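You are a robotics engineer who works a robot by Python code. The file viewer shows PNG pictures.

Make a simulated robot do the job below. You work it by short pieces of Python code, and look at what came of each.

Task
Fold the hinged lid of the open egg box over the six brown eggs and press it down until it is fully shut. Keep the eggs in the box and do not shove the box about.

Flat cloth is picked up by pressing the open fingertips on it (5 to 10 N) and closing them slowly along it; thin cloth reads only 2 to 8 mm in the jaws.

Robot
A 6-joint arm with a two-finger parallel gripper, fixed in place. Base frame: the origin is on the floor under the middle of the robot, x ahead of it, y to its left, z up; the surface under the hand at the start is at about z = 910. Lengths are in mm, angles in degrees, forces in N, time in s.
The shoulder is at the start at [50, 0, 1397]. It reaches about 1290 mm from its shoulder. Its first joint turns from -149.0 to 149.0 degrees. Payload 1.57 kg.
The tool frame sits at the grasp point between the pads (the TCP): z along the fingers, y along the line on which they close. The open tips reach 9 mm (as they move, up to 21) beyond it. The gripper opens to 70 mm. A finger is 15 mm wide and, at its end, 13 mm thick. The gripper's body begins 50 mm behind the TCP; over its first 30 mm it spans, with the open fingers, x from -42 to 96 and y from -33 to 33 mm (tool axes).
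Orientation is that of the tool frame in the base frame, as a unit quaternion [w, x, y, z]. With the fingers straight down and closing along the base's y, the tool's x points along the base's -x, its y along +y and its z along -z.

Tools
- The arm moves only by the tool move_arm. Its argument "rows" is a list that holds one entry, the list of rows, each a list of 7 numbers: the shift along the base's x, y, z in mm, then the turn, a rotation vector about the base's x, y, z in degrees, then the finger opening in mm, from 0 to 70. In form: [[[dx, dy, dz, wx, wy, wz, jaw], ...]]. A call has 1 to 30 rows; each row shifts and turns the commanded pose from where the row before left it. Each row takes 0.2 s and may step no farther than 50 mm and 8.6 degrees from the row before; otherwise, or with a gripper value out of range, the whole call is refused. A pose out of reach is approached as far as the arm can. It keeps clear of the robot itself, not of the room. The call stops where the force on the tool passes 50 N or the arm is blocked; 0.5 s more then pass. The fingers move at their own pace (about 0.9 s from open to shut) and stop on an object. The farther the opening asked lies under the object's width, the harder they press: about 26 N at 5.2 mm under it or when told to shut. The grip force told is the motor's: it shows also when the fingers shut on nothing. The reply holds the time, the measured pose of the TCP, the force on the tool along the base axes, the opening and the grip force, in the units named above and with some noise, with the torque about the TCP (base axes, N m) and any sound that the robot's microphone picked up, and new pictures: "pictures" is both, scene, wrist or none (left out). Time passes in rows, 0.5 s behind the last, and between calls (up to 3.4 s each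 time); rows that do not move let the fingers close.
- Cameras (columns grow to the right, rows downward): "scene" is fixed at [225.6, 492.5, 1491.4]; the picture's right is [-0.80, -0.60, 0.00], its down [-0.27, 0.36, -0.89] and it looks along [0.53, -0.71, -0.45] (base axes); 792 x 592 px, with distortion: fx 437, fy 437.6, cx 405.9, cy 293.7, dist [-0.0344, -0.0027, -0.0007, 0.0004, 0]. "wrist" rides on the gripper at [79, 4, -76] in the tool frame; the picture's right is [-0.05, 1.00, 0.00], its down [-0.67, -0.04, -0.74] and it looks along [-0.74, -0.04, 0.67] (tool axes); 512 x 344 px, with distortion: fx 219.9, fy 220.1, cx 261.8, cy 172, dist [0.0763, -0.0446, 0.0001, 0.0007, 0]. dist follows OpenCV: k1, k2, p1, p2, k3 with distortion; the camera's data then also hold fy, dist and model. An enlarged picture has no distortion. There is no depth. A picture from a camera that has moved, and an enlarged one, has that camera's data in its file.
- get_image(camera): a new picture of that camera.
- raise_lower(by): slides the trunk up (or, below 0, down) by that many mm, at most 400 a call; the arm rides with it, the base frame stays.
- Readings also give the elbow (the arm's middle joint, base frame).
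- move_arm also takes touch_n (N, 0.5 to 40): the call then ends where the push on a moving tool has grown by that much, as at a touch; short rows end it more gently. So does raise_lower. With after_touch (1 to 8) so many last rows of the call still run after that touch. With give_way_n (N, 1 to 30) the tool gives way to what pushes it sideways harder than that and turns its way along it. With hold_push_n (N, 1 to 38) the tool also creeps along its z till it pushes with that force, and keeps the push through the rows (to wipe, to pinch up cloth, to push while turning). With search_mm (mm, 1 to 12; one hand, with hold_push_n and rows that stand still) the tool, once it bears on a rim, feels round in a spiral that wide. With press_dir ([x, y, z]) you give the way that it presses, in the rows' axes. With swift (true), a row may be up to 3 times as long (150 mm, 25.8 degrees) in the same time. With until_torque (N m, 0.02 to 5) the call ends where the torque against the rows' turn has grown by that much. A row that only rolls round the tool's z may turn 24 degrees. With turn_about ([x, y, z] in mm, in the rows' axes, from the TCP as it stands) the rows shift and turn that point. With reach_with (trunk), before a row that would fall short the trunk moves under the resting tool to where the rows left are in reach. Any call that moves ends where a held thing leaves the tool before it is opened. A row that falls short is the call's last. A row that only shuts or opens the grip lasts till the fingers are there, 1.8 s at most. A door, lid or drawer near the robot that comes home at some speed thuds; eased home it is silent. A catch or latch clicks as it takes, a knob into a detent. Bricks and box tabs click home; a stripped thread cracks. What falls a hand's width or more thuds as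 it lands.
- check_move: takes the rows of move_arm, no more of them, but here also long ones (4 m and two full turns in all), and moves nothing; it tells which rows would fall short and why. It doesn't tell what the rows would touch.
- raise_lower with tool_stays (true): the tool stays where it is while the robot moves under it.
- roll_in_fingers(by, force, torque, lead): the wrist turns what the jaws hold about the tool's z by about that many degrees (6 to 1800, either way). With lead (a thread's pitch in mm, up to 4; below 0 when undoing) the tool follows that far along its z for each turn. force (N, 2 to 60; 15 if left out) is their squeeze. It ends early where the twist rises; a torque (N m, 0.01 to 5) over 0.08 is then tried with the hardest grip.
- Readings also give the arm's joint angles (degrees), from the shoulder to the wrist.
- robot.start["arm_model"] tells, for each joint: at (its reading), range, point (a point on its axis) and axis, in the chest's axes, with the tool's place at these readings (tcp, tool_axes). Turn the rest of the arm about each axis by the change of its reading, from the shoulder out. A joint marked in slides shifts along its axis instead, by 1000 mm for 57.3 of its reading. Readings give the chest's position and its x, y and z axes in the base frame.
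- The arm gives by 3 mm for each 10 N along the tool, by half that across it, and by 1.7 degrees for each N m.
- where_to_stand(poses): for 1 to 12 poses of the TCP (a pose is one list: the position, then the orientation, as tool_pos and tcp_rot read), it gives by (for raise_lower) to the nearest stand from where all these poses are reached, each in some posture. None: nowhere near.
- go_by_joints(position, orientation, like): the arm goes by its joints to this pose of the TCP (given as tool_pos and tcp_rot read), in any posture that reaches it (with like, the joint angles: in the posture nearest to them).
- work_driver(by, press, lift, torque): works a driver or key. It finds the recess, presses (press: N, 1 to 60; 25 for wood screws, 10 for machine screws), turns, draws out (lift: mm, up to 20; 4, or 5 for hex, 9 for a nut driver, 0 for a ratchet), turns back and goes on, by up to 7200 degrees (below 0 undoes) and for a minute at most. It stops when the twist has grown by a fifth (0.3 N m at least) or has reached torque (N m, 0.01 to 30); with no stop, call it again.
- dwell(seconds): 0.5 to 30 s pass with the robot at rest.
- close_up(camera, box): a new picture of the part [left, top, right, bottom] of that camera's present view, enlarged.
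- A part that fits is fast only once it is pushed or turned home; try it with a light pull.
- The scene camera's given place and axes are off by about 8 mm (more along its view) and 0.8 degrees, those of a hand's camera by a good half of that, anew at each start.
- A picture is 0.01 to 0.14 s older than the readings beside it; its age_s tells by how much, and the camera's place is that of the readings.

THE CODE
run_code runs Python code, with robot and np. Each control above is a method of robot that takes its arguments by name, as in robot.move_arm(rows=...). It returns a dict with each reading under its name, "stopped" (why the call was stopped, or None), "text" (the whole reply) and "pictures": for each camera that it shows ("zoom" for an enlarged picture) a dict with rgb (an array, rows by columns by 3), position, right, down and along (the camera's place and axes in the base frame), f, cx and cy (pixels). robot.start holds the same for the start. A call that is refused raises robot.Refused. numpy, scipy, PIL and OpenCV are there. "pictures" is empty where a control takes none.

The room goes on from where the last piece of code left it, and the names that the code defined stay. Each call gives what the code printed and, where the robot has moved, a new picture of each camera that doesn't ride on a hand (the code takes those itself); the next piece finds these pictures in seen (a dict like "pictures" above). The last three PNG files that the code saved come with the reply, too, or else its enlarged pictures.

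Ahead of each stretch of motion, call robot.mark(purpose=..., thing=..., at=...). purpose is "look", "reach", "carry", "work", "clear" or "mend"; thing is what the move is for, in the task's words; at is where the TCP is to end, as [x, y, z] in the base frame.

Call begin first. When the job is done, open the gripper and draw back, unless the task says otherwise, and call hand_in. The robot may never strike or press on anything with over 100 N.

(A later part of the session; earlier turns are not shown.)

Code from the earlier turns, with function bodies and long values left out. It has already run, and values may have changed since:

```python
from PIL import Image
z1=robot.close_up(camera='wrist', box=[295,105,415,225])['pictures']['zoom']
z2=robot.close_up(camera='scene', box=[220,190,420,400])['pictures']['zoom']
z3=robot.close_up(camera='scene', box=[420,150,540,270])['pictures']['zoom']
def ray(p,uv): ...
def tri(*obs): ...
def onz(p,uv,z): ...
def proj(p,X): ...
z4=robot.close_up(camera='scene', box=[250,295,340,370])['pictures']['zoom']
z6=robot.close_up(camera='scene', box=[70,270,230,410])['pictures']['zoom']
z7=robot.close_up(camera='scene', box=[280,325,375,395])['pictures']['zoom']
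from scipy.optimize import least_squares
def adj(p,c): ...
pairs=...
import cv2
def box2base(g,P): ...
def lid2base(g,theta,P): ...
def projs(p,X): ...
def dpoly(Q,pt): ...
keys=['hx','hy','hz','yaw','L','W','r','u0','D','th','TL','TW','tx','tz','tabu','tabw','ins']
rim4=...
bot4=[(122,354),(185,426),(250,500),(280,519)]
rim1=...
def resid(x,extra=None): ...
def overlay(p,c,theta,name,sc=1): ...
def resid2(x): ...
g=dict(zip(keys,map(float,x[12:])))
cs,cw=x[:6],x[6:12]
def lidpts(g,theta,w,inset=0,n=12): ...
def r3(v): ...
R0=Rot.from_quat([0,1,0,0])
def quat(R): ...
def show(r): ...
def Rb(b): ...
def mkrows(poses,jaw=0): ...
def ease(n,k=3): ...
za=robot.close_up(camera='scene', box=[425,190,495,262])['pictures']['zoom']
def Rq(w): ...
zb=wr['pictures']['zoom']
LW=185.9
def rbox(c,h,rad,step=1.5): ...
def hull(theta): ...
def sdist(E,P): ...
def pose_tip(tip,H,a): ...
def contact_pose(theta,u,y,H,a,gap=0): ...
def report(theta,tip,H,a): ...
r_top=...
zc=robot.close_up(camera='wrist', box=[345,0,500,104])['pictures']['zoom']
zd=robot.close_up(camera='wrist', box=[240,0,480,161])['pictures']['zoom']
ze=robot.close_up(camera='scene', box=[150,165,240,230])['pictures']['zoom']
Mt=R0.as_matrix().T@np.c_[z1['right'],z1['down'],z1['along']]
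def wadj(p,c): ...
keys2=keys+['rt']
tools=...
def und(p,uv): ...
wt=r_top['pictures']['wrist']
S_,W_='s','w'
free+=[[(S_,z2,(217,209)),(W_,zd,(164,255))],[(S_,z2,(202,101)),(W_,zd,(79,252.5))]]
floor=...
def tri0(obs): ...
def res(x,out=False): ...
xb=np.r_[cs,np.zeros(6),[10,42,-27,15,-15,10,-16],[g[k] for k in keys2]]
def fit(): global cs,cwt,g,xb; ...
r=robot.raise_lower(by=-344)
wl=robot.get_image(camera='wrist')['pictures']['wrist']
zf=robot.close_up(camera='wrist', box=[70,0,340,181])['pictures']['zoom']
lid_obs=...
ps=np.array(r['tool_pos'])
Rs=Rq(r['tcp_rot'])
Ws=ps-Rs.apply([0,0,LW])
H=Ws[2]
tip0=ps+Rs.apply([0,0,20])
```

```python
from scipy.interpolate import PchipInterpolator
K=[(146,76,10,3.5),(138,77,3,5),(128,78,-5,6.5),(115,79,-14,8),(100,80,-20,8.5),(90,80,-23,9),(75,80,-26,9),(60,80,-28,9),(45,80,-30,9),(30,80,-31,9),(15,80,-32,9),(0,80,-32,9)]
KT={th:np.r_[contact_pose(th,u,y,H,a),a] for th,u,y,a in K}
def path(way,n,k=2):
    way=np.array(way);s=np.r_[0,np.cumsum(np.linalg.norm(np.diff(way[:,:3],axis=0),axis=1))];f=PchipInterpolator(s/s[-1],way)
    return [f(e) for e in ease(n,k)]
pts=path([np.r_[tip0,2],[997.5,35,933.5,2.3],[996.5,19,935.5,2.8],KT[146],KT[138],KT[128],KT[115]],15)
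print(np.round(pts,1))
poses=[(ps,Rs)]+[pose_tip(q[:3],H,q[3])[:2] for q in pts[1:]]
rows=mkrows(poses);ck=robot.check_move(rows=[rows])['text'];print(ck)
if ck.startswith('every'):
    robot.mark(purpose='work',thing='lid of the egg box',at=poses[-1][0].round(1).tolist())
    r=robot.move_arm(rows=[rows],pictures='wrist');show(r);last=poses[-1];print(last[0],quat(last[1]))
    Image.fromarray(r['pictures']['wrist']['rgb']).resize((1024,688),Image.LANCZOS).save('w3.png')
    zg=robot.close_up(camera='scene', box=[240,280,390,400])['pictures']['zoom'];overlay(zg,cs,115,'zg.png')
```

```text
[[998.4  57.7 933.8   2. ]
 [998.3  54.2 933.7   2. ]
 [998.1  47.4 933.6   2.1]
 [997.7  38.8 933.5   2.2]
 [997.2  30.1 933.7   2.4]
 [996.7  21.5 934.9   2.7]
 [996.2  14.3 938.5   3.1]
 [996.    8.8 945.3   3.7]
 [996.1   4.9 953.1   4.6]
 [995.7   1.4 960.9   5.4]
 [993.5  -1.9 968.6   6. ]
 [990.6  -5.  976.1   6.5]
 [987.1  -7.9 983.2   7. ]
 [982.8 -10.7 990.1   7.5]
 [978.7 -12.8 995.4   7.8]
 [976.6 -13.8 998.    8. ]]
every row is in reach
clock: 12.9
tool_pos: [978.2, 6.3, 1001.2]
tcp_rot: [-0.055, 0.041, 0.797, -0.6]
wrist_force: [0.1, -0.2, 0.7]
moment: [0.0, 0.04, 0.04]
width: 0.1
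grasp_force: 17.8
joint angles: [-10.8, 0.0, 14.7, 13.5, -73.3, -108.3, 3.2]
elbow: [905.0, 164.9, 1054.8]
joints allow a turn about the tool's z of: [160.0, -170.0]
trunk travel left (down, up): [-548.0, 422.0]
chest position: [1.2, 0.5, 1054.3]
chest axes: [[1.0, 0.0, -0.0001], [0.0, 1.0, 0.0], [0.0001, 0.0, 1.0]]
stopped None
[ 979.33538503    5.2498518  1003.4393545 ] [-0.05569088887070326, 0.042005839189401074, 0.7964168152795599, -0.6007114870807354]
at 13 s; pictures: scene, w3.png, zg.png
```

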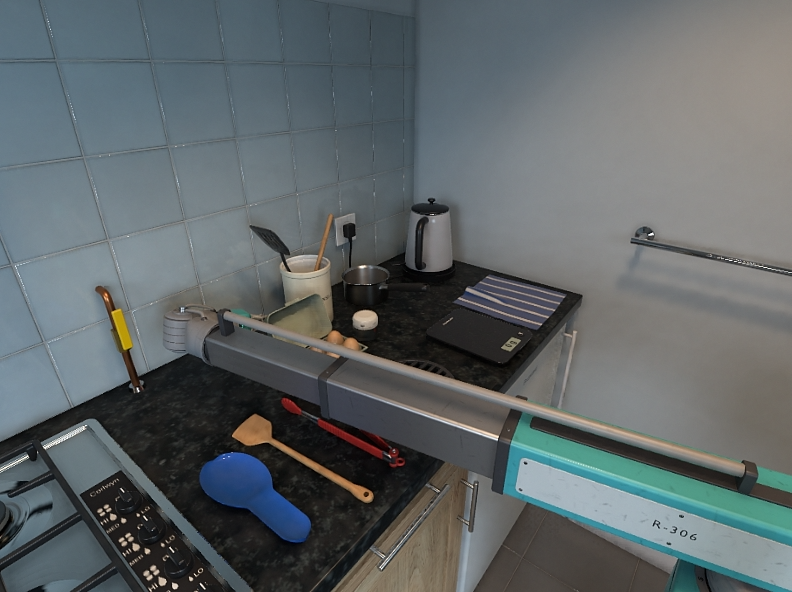

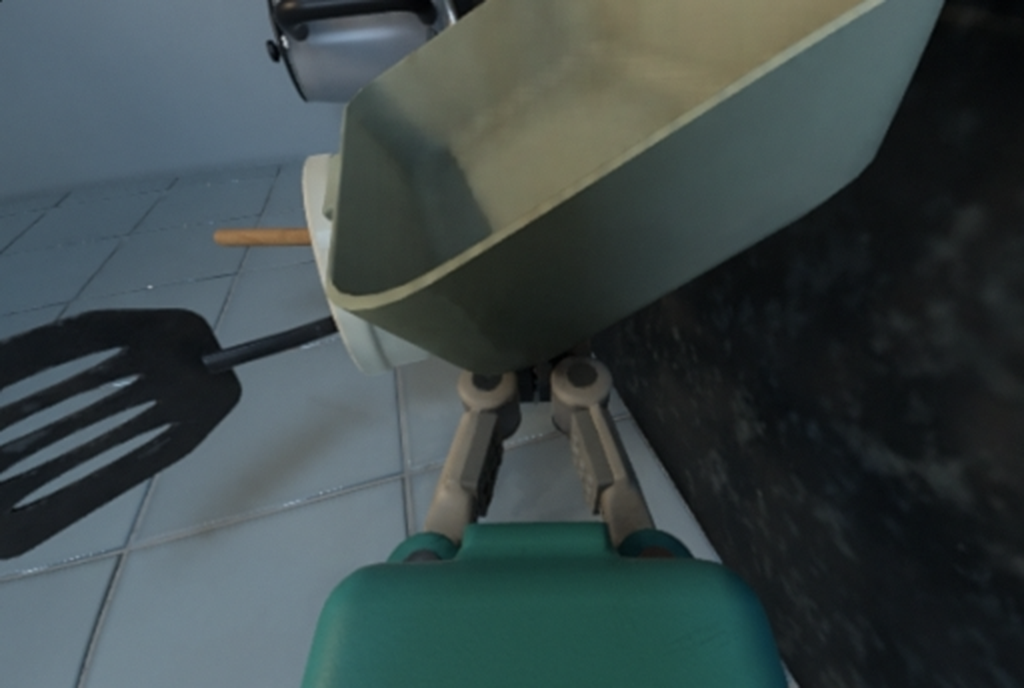

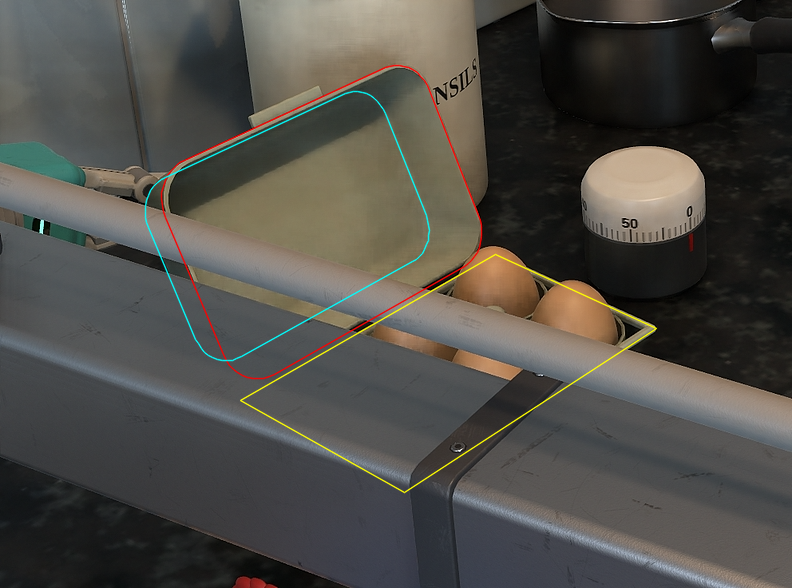

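```python
KT[12]=np.r_[contact_pose(12,80,-32,H,9),9]
for th in (100,75,60,45,30,12,0): report(th,KT[th][:3],H,KT[th][3])
pts=path([KT[t] for t in (115,100,90,75,60,45,30,12)],18)
poses=[last]+[pose_tip(q[:3],H,q[3])[:2] for q in pts[1:]]
rows=mkrows(poses);ck=robot.check_move(rows=[rows])['text'];print(ck)
if ck.startswith('every'):
    robot.mark(purpose='work',thing='lid of the egg box',at=poses[-1][0].round(1).tolist())
    r=robot.move_arm(rows=[rows],pictures='wrist');show(r);last=poses[-1];print(last[0],quat(last[1]))
    Image.fromarray(r['pictures']['wrist']['rgb']).resize((1024,688),Image.LANCZOS).save('w4.png')
    zg=robot.close_up(camera='scene', box=[240,280,390,400])['pictures']['zoom'];overlay(zg,cs,12,'zg.png')
    zh=robot.close_up(camera='wrist', box=[180,60,512,300])['pictures']['zoom'];overlay(wadj(zh,cwt),None,12,'zh.png',2)
```

```text
th  100 tip[ 955.6  -19.9 1017.1] b 79.5 gap -0.0 c[ 949.  -16. 1026.] u  88 low1005.1 prox  5.1 body 22.7 wrist[ 986.  180. 1054.] j6 109
th   75 tip[ 920.5  -26.  1032.6] b 83.9 gap -0.0 c[ 914.  -19. 1023.] u  73 low1019.6 prox  5.4 body 17.9 wrist[ 953.  176. 1054.] j6 110
th   60 tip[ 898.7  -28.  1034.9] b 84.6 gap -0.0 c[ 893.  -21. 1025.] u  74 low1021.6 prox  3.5 body 15.8 wrist[ 931.  174. 1054.] j6 110
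th   45 tip[ 876.5  -30.1 1031.6] b 83.7 gap -0.0 c[ 871.  -24. 1021.] u  76 low1018.8 prox  2.1 body 13.9 wrist[ 909.  172. 1054.] j6 110
th   30 tip[ 855.3  -31.1 1022.2] b 81.0 gap -0.0 c[ 851.  -25. 1011.] u  78 low1010.0 prox  2.0 body 12.5 wrist[ 887.  170. 1054.] j6 110
th   12 tip[ 833.7  -32.2 1003.3] b 75.6 gap -0.0 c[831. -26. 992.] u  80 low 991.8 prox  4.1 body 11.9 wrist[ 866.  165. 1054.] j6 110
th    0 tip[823.1 -32.2 987.1] b 70.8 gap  0.0 c[827. -26. 976.] u  77 low 976.1 prox  6.3 body 12.1 wrist[ 855.  160. 1054.] j6 110
every row is in reach
clock: 16.7
tool_pos: [836.6, -12.4, 1006.5]
tcp_rot: [-0.058, 0.05, 0.786, -0.613]
wrist_force: [-0.5, 0.8, -0.1]
moment: [0.0, 0.01, 0.02]
width: 0.1
grasp_force: 17.7
joint angles: [-11.5, 0.0, 10.7, 9.4, -75.1, -109.9, 3.3]
elbow: [768.1, 145.5, 1055.9]
joints allow a turn about the tool's z of: [170.0, -170.0]
trunk travel left (down, up): [-548.0, 422.0]
chest position: [-0.2, -0.1, 1052.6]
chest axes: [[1.0, 0.0, -0.0001], [0.0, 1.0, 0.0], [0.0001, 0.0, 1.0]]
heard: click
stopped None
[ 836.85268063  -13.0647048  1008.27041462] [-0.062006733533310175, 0.04807280623138412, 0.7878702512956687, -0.6108229182184218]
at 17 s; pictures: scene, w4.png, zg.png, zh.png
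```

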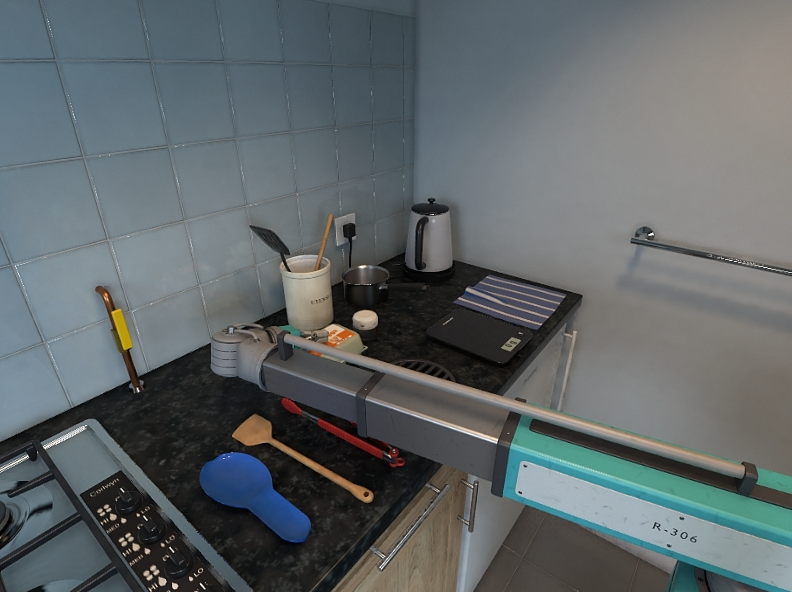

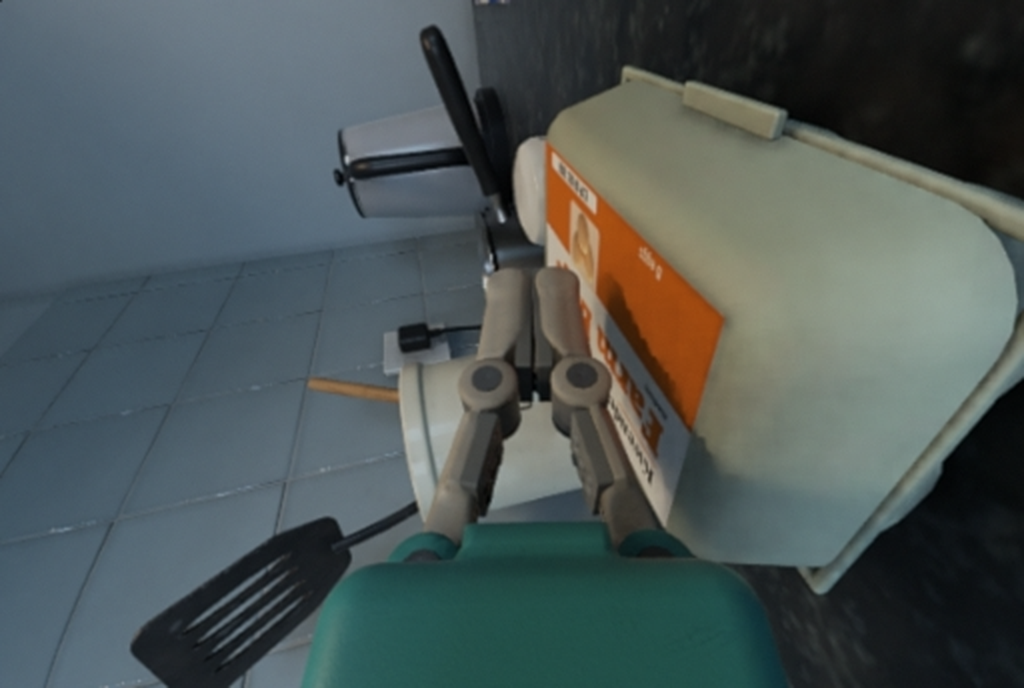

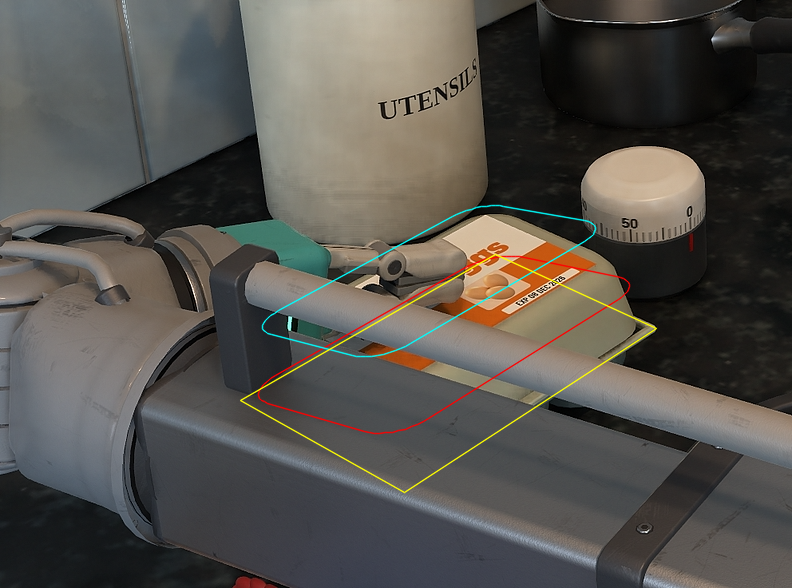

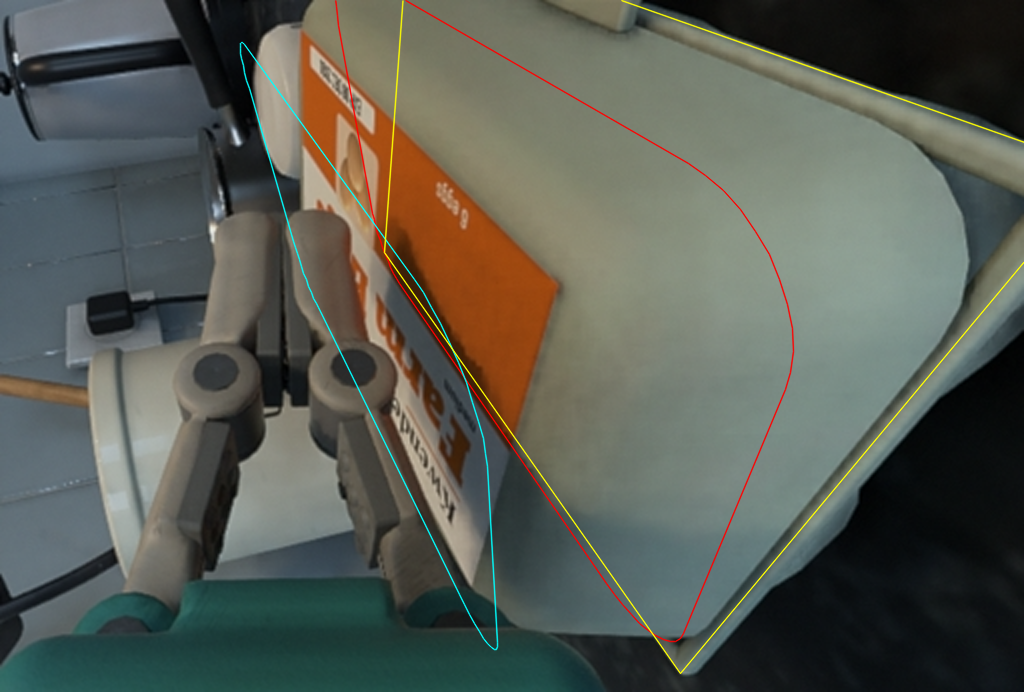

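```python
zpre=robot.close_up(camera='scene', box=[280,315,380,390])['pictures']['zoom'];overlay(zpre,cs,0,'zpre.png')
a0=KT[12]
pts=[a0,[831,-32.2,999,9],[828.5,-32.2,995,9],[827,-32.2,992,9]]+[[826.5,-32.2,z,9] for z in np.arange(990,977,-1.2)]
poses=[last]+[pose_tip(np.array(q[:3]),H,q[3])[:2] for q in pts[1:]]
rows=mkrows(poses);ck=robot.check_move(rows=[rows])['text'];print(ck,len(rows))
if ck.startswith('every'):
    robot.mark(purpose='work',thing='lid of the egg box',at=poses[-4][0].round(1).tolist())
    r=robot.move_arm(rows=[rows],pictures='wrist',touch_n=8);show(r)
    print('tip',np.array(r['tool_pos'])+Rq(r['tcp_rot']).apply([0,0,20]))
    Image.fromarray(r['pictures']['wrist']['rgb']).resize((1024,688),Image.LANCZOS).save('w5.png')
    zpost=robot.close_up(camera='scene', box=[280,315,380,390])['pictures']['zoom'];overlay(zpost,cs,0,'zpost.png')
```

```text
every row is in reach 14
clock: 18.5
tool_pos: [829.7, -13.3, 995.8]
tcp_rot: [-0.059, 0.048, 0.806, -0.587]
wrist_force: [0.8, 0.1, 5.4]
moment: [-0.04, -0.02, 0.0]
width: 0.1
grasp_force: 17.4
joint angles: [-11.3, 0.0, 10.4, 9.2, -71.3, -109.4, 4.0]
elbow: [758.9, 140.7, 1054.1]
joints allow a turn about the tool's z of: [160.0, -170.0]
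trunk travel left (down, up): [-547.0, 423.0]
chest position: [-0.5, -0.1, 1052.5]
chest axes: [[1.0, 0.0, 0.0002], [0.0, 1.0, 0.0], [-0.0002, 0.0, 1.0]]
stopped in row 7: the force on the tool changed by as much as was asked; the commanded pose now lies on the row's line, as far along as the tool got
stopped stopped in row 7: the force on the tool changed by as much as was asked; the commanded pose now lies on the row's line, as far along as the tool got
tip [826.67076971 -32.11178812 989.72213922]
at 19 s; pictures: scene, zpre.png, w5.png, zpost.png
```

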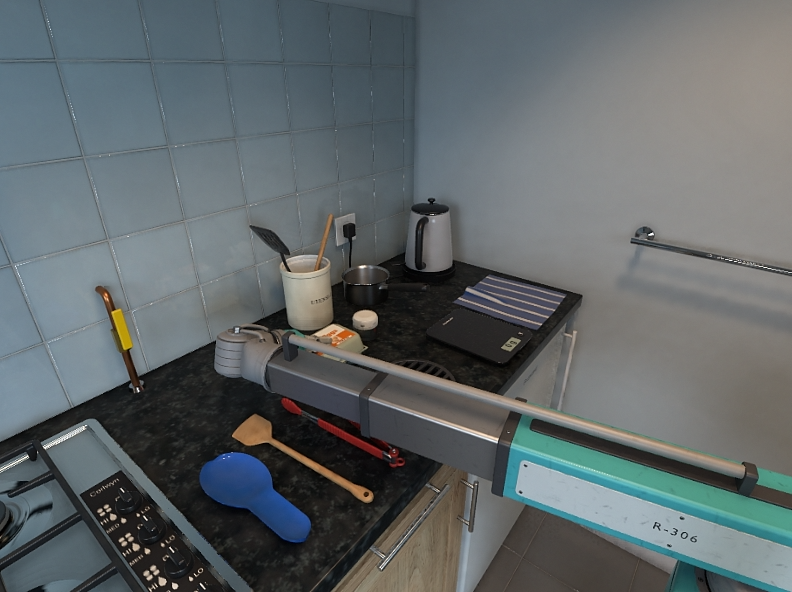

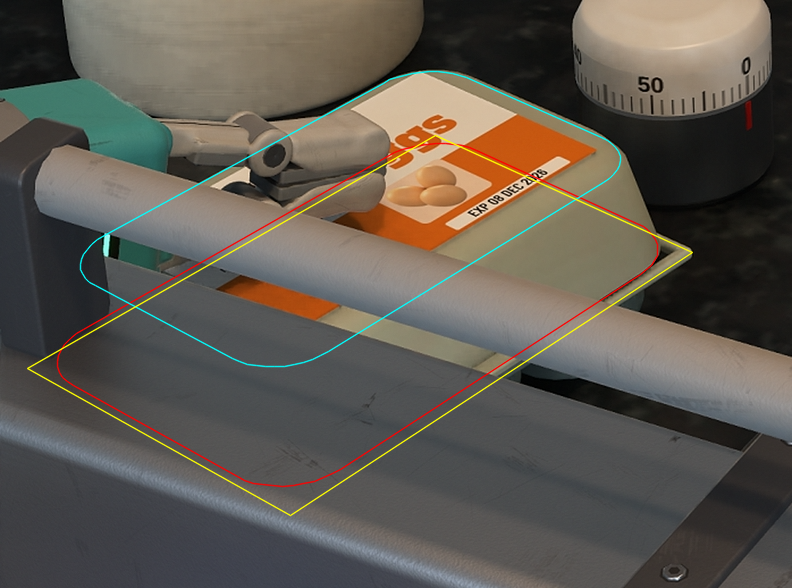

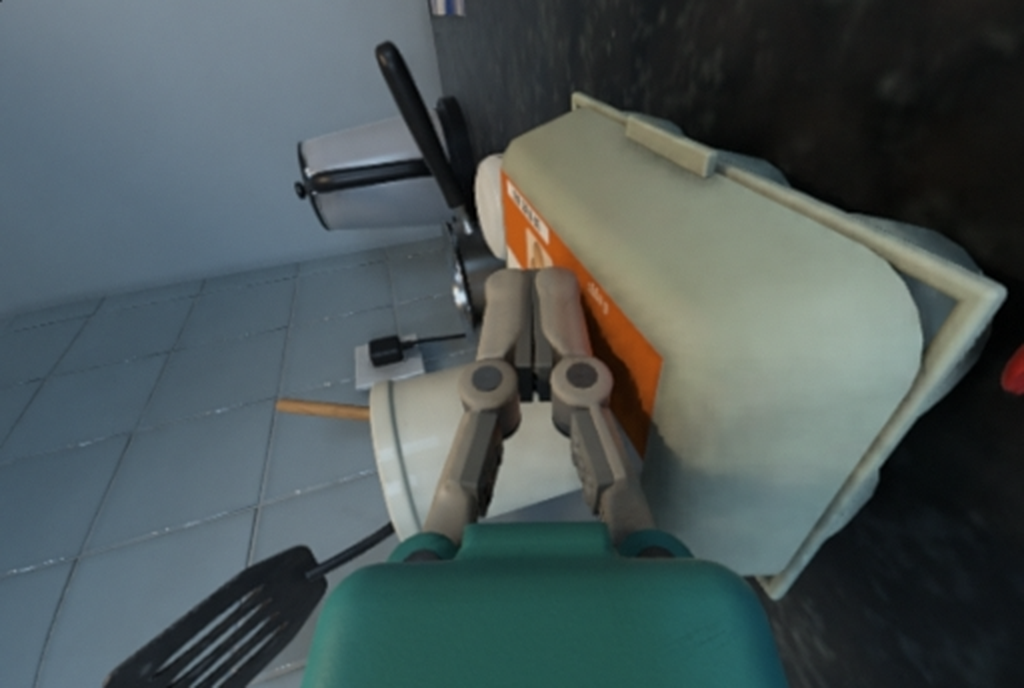

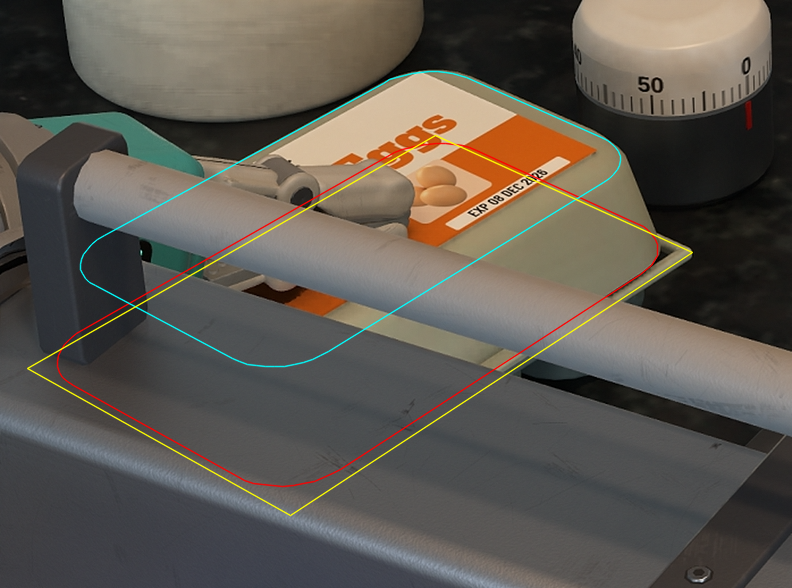

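```python
zi=robot.close_up(camera='wrist', box=[275,35,512,200])['pictures']['zoom']
Image.fromarray(zi['rgb']).resize((1024,692),Image.LANCZOS).save('zi.png')
zj=robot.close_up(camera='wrist', box=[300,100,512,320])['pictures']['zoom']
overlay(wadj(zj,cwt),None,0,'zj.png',2)
zk=robot.close_up(camera='wrist', box=[305,50,390,108])['pictures']['zoom']
Image.fromarray(zk['rgb']).resize((1024,692),Image.LANCZOS).save('zk.png')
```

```text
at 19 s; pictures: zi.png, zj.png, zk.png
```

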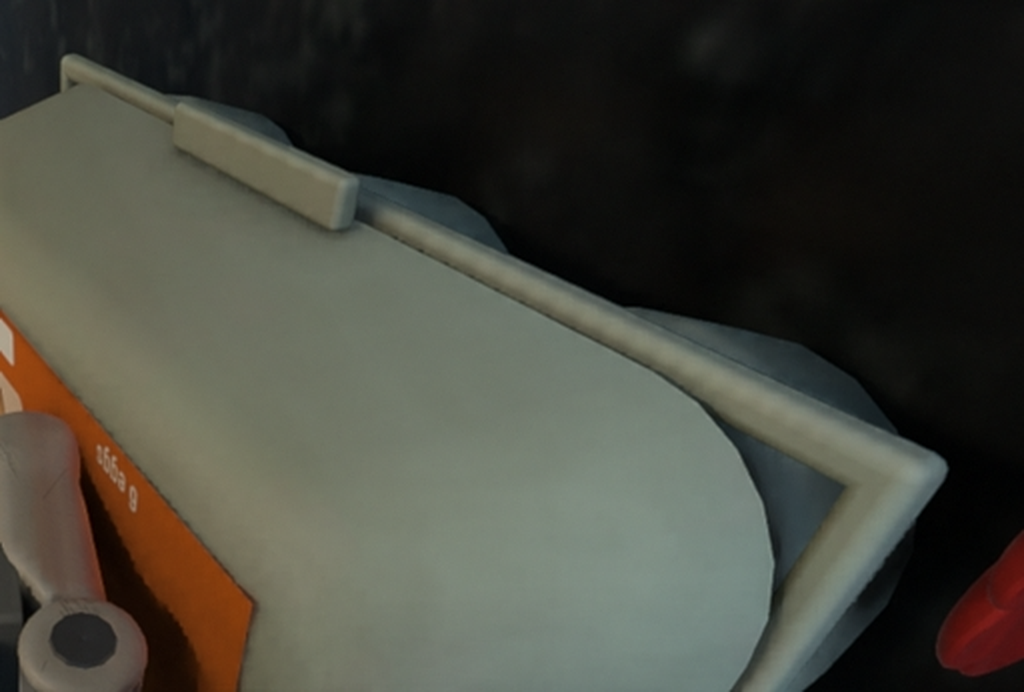

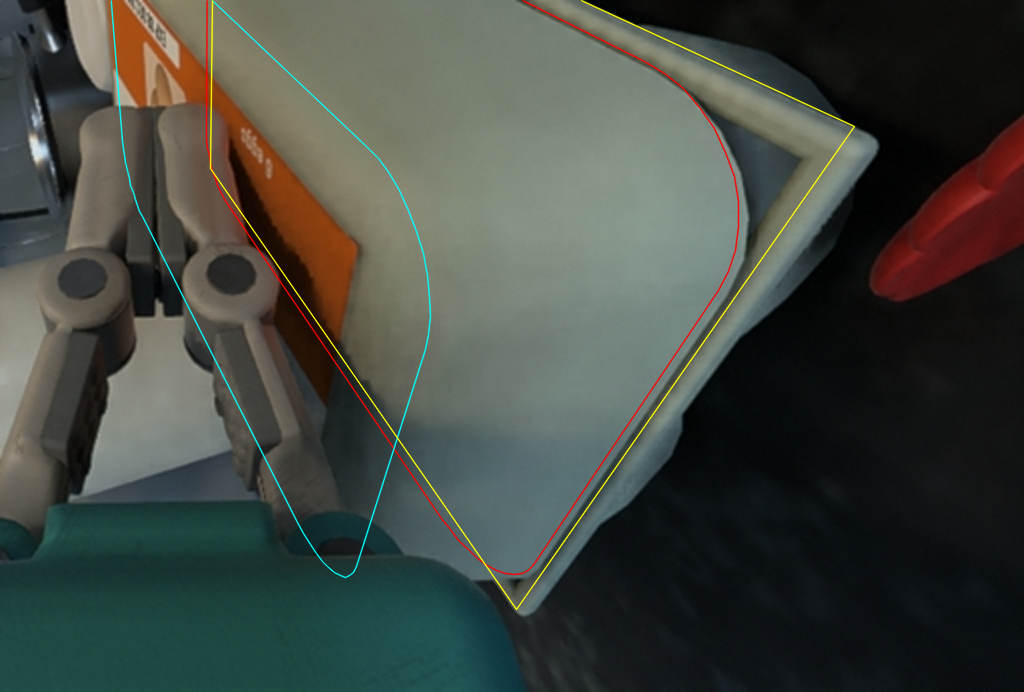

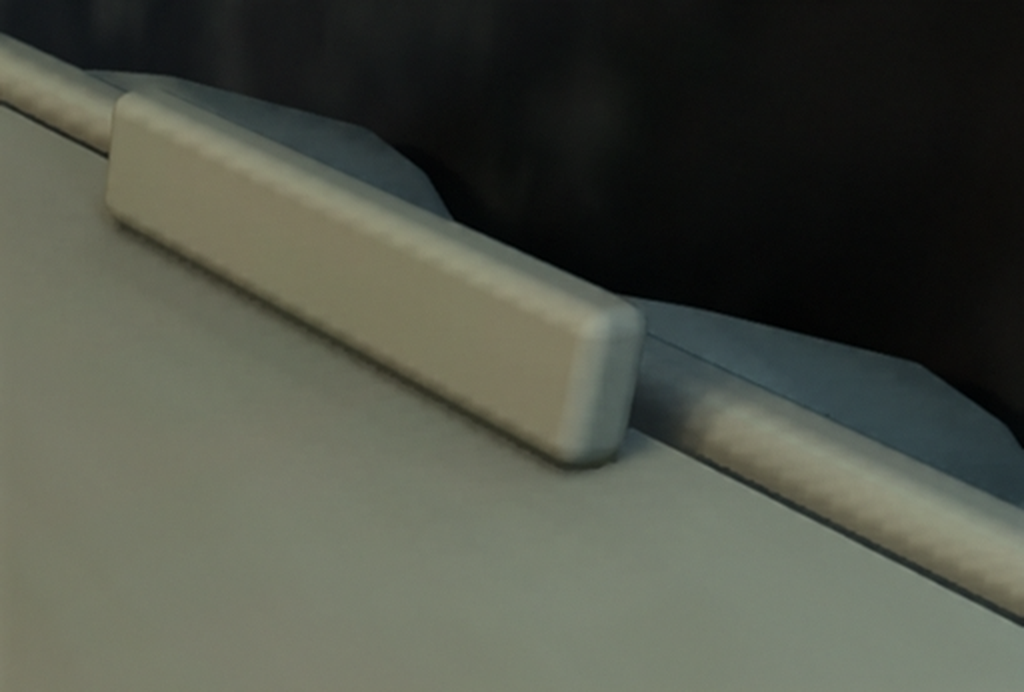

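```python
p=np.array(r['tool_pos'])
robot.mark(purpose='clear',thing='egg box',at=(p+[-110,-20,210]).round(1).tolist())
r=robot.raise_lower(by=210);show(r)
if r['stopped'] is None and r['tool_pos'][2]>1150:
    rows=[[float(-110*d),float(-20*d),0,0,0,0,70] for d in np.diff(ease(6,2))]
    r=robot.move_arm(rows=[rows]);show(r)
zend=robot.close_up(camera='scene', box=[280,315,380,390])['pictures']['zoom'];overlay(zend,cs,0,'zend_o.png');Image.fromarray(zend['rgb']).save('zend.png')
# shift of the lid's label and of the tray's corner against earlier pictures
def shift(a,b,box):
    l,t,rr,bb=box;m=cv2.matchTemplate(b['rgb'][t-15:bb+15,l-15:rr+15],a['rgb'][t:bb,l:rr],cv2.TM_CCOEFF_NORMED);_,v,_,loc=cv2.minMaxLoc(m);return loc[0]-15,loc[1]-15,round(v,2)
print('label vs pressed',shift(zpost,zend,(470,120,610,220)))
z7b=robot.close_up(camera='scene', box=[280,325,375,395])['pictures']['zoom']
print('tray vs start',shift(z7,z7b,(700,165,745,215)),shift(z7,z7b,(270,445,400,520)))
```

```text
clock: 21.3
tool_pos: [829.1, -13.8, 1205.4]
tcp_rot: [-0.06, 0.047, 0.807, -0.585]
wrist_force: [0.3, -0.2, -0.1]
moment: [0.0, -0.01, 0.01]
width: 0.1
grasp_force: 17.2
joint angles: [-11.3, 0.0, 10.4, 9.2, -70.9, -109.4, 4.0]
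elbow: [760.4, 139.8, 1264.1]
trunk travel left (down, up): [-757.0, 213.0]
chest position: [-0.4, -0.4, 1262.1]
chest axes: [[1.0, 0.0, -0.0002], [0.0, 1.0, -0.0001], [0.0002, 0.0001, 1.0]]
stopped None
clock: 22.9
tool_pos: [717.9, -33.3, 1205.7]
tcp_rot: [-0.059, 0.045, 0.808, -0.585]
wrist_force: [-0.8, 1.0, -0.3]
moment: [0.0, -0.05, 0.01]
width: 69.4
grasp_force: 0.0
joint angles: [-11.5, 0.0, 7.2, 6.0, -70.9, -109.4, 4.0]
elbow: [650.8, 120.0, 1264.5]
joints allow a turn about the tool's z of: [160.0, -170.0]
trunk travel left (down, up): [-757.0, 213.0]
chest position: [-0.6, -0.4, 1261.8]
chest axes: [[1.0, 0.0, 0.0], [0.0, 1.0, -0.0001], [0.0, 0.0001, 1.0]]
stopped None
label vs pressed (0, 0, 0.98)
tray vs start (0, 0, 0.98) (0, 0, 0.99)
at 23 s; pictures: scene, zend_o.png, zend.png
```

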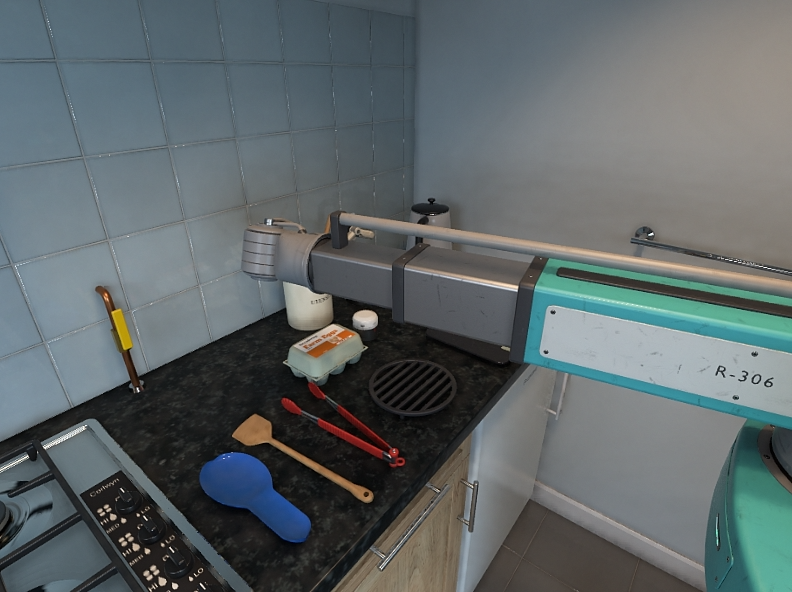

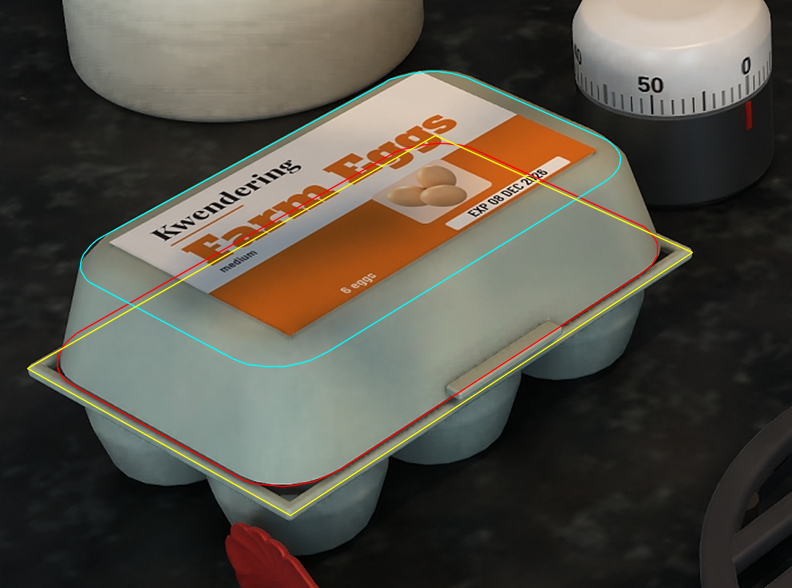

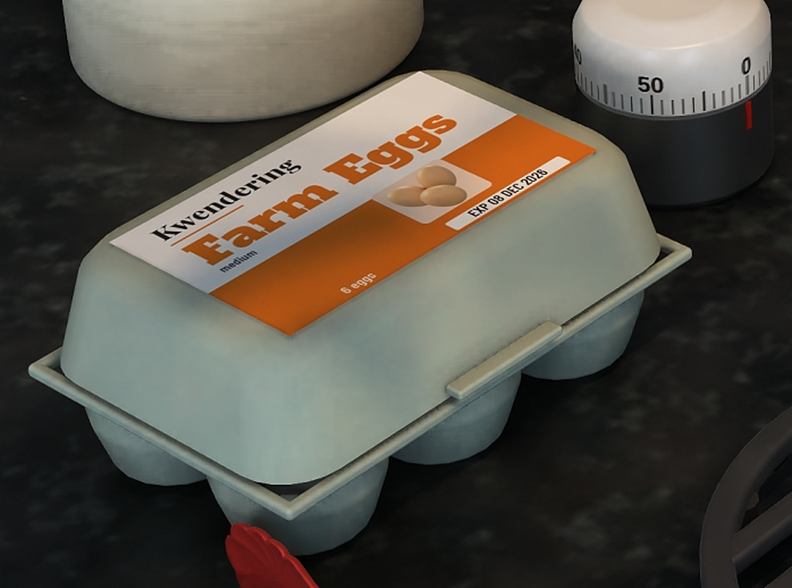

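Request:
hand_in()

```text
Handed in.
```

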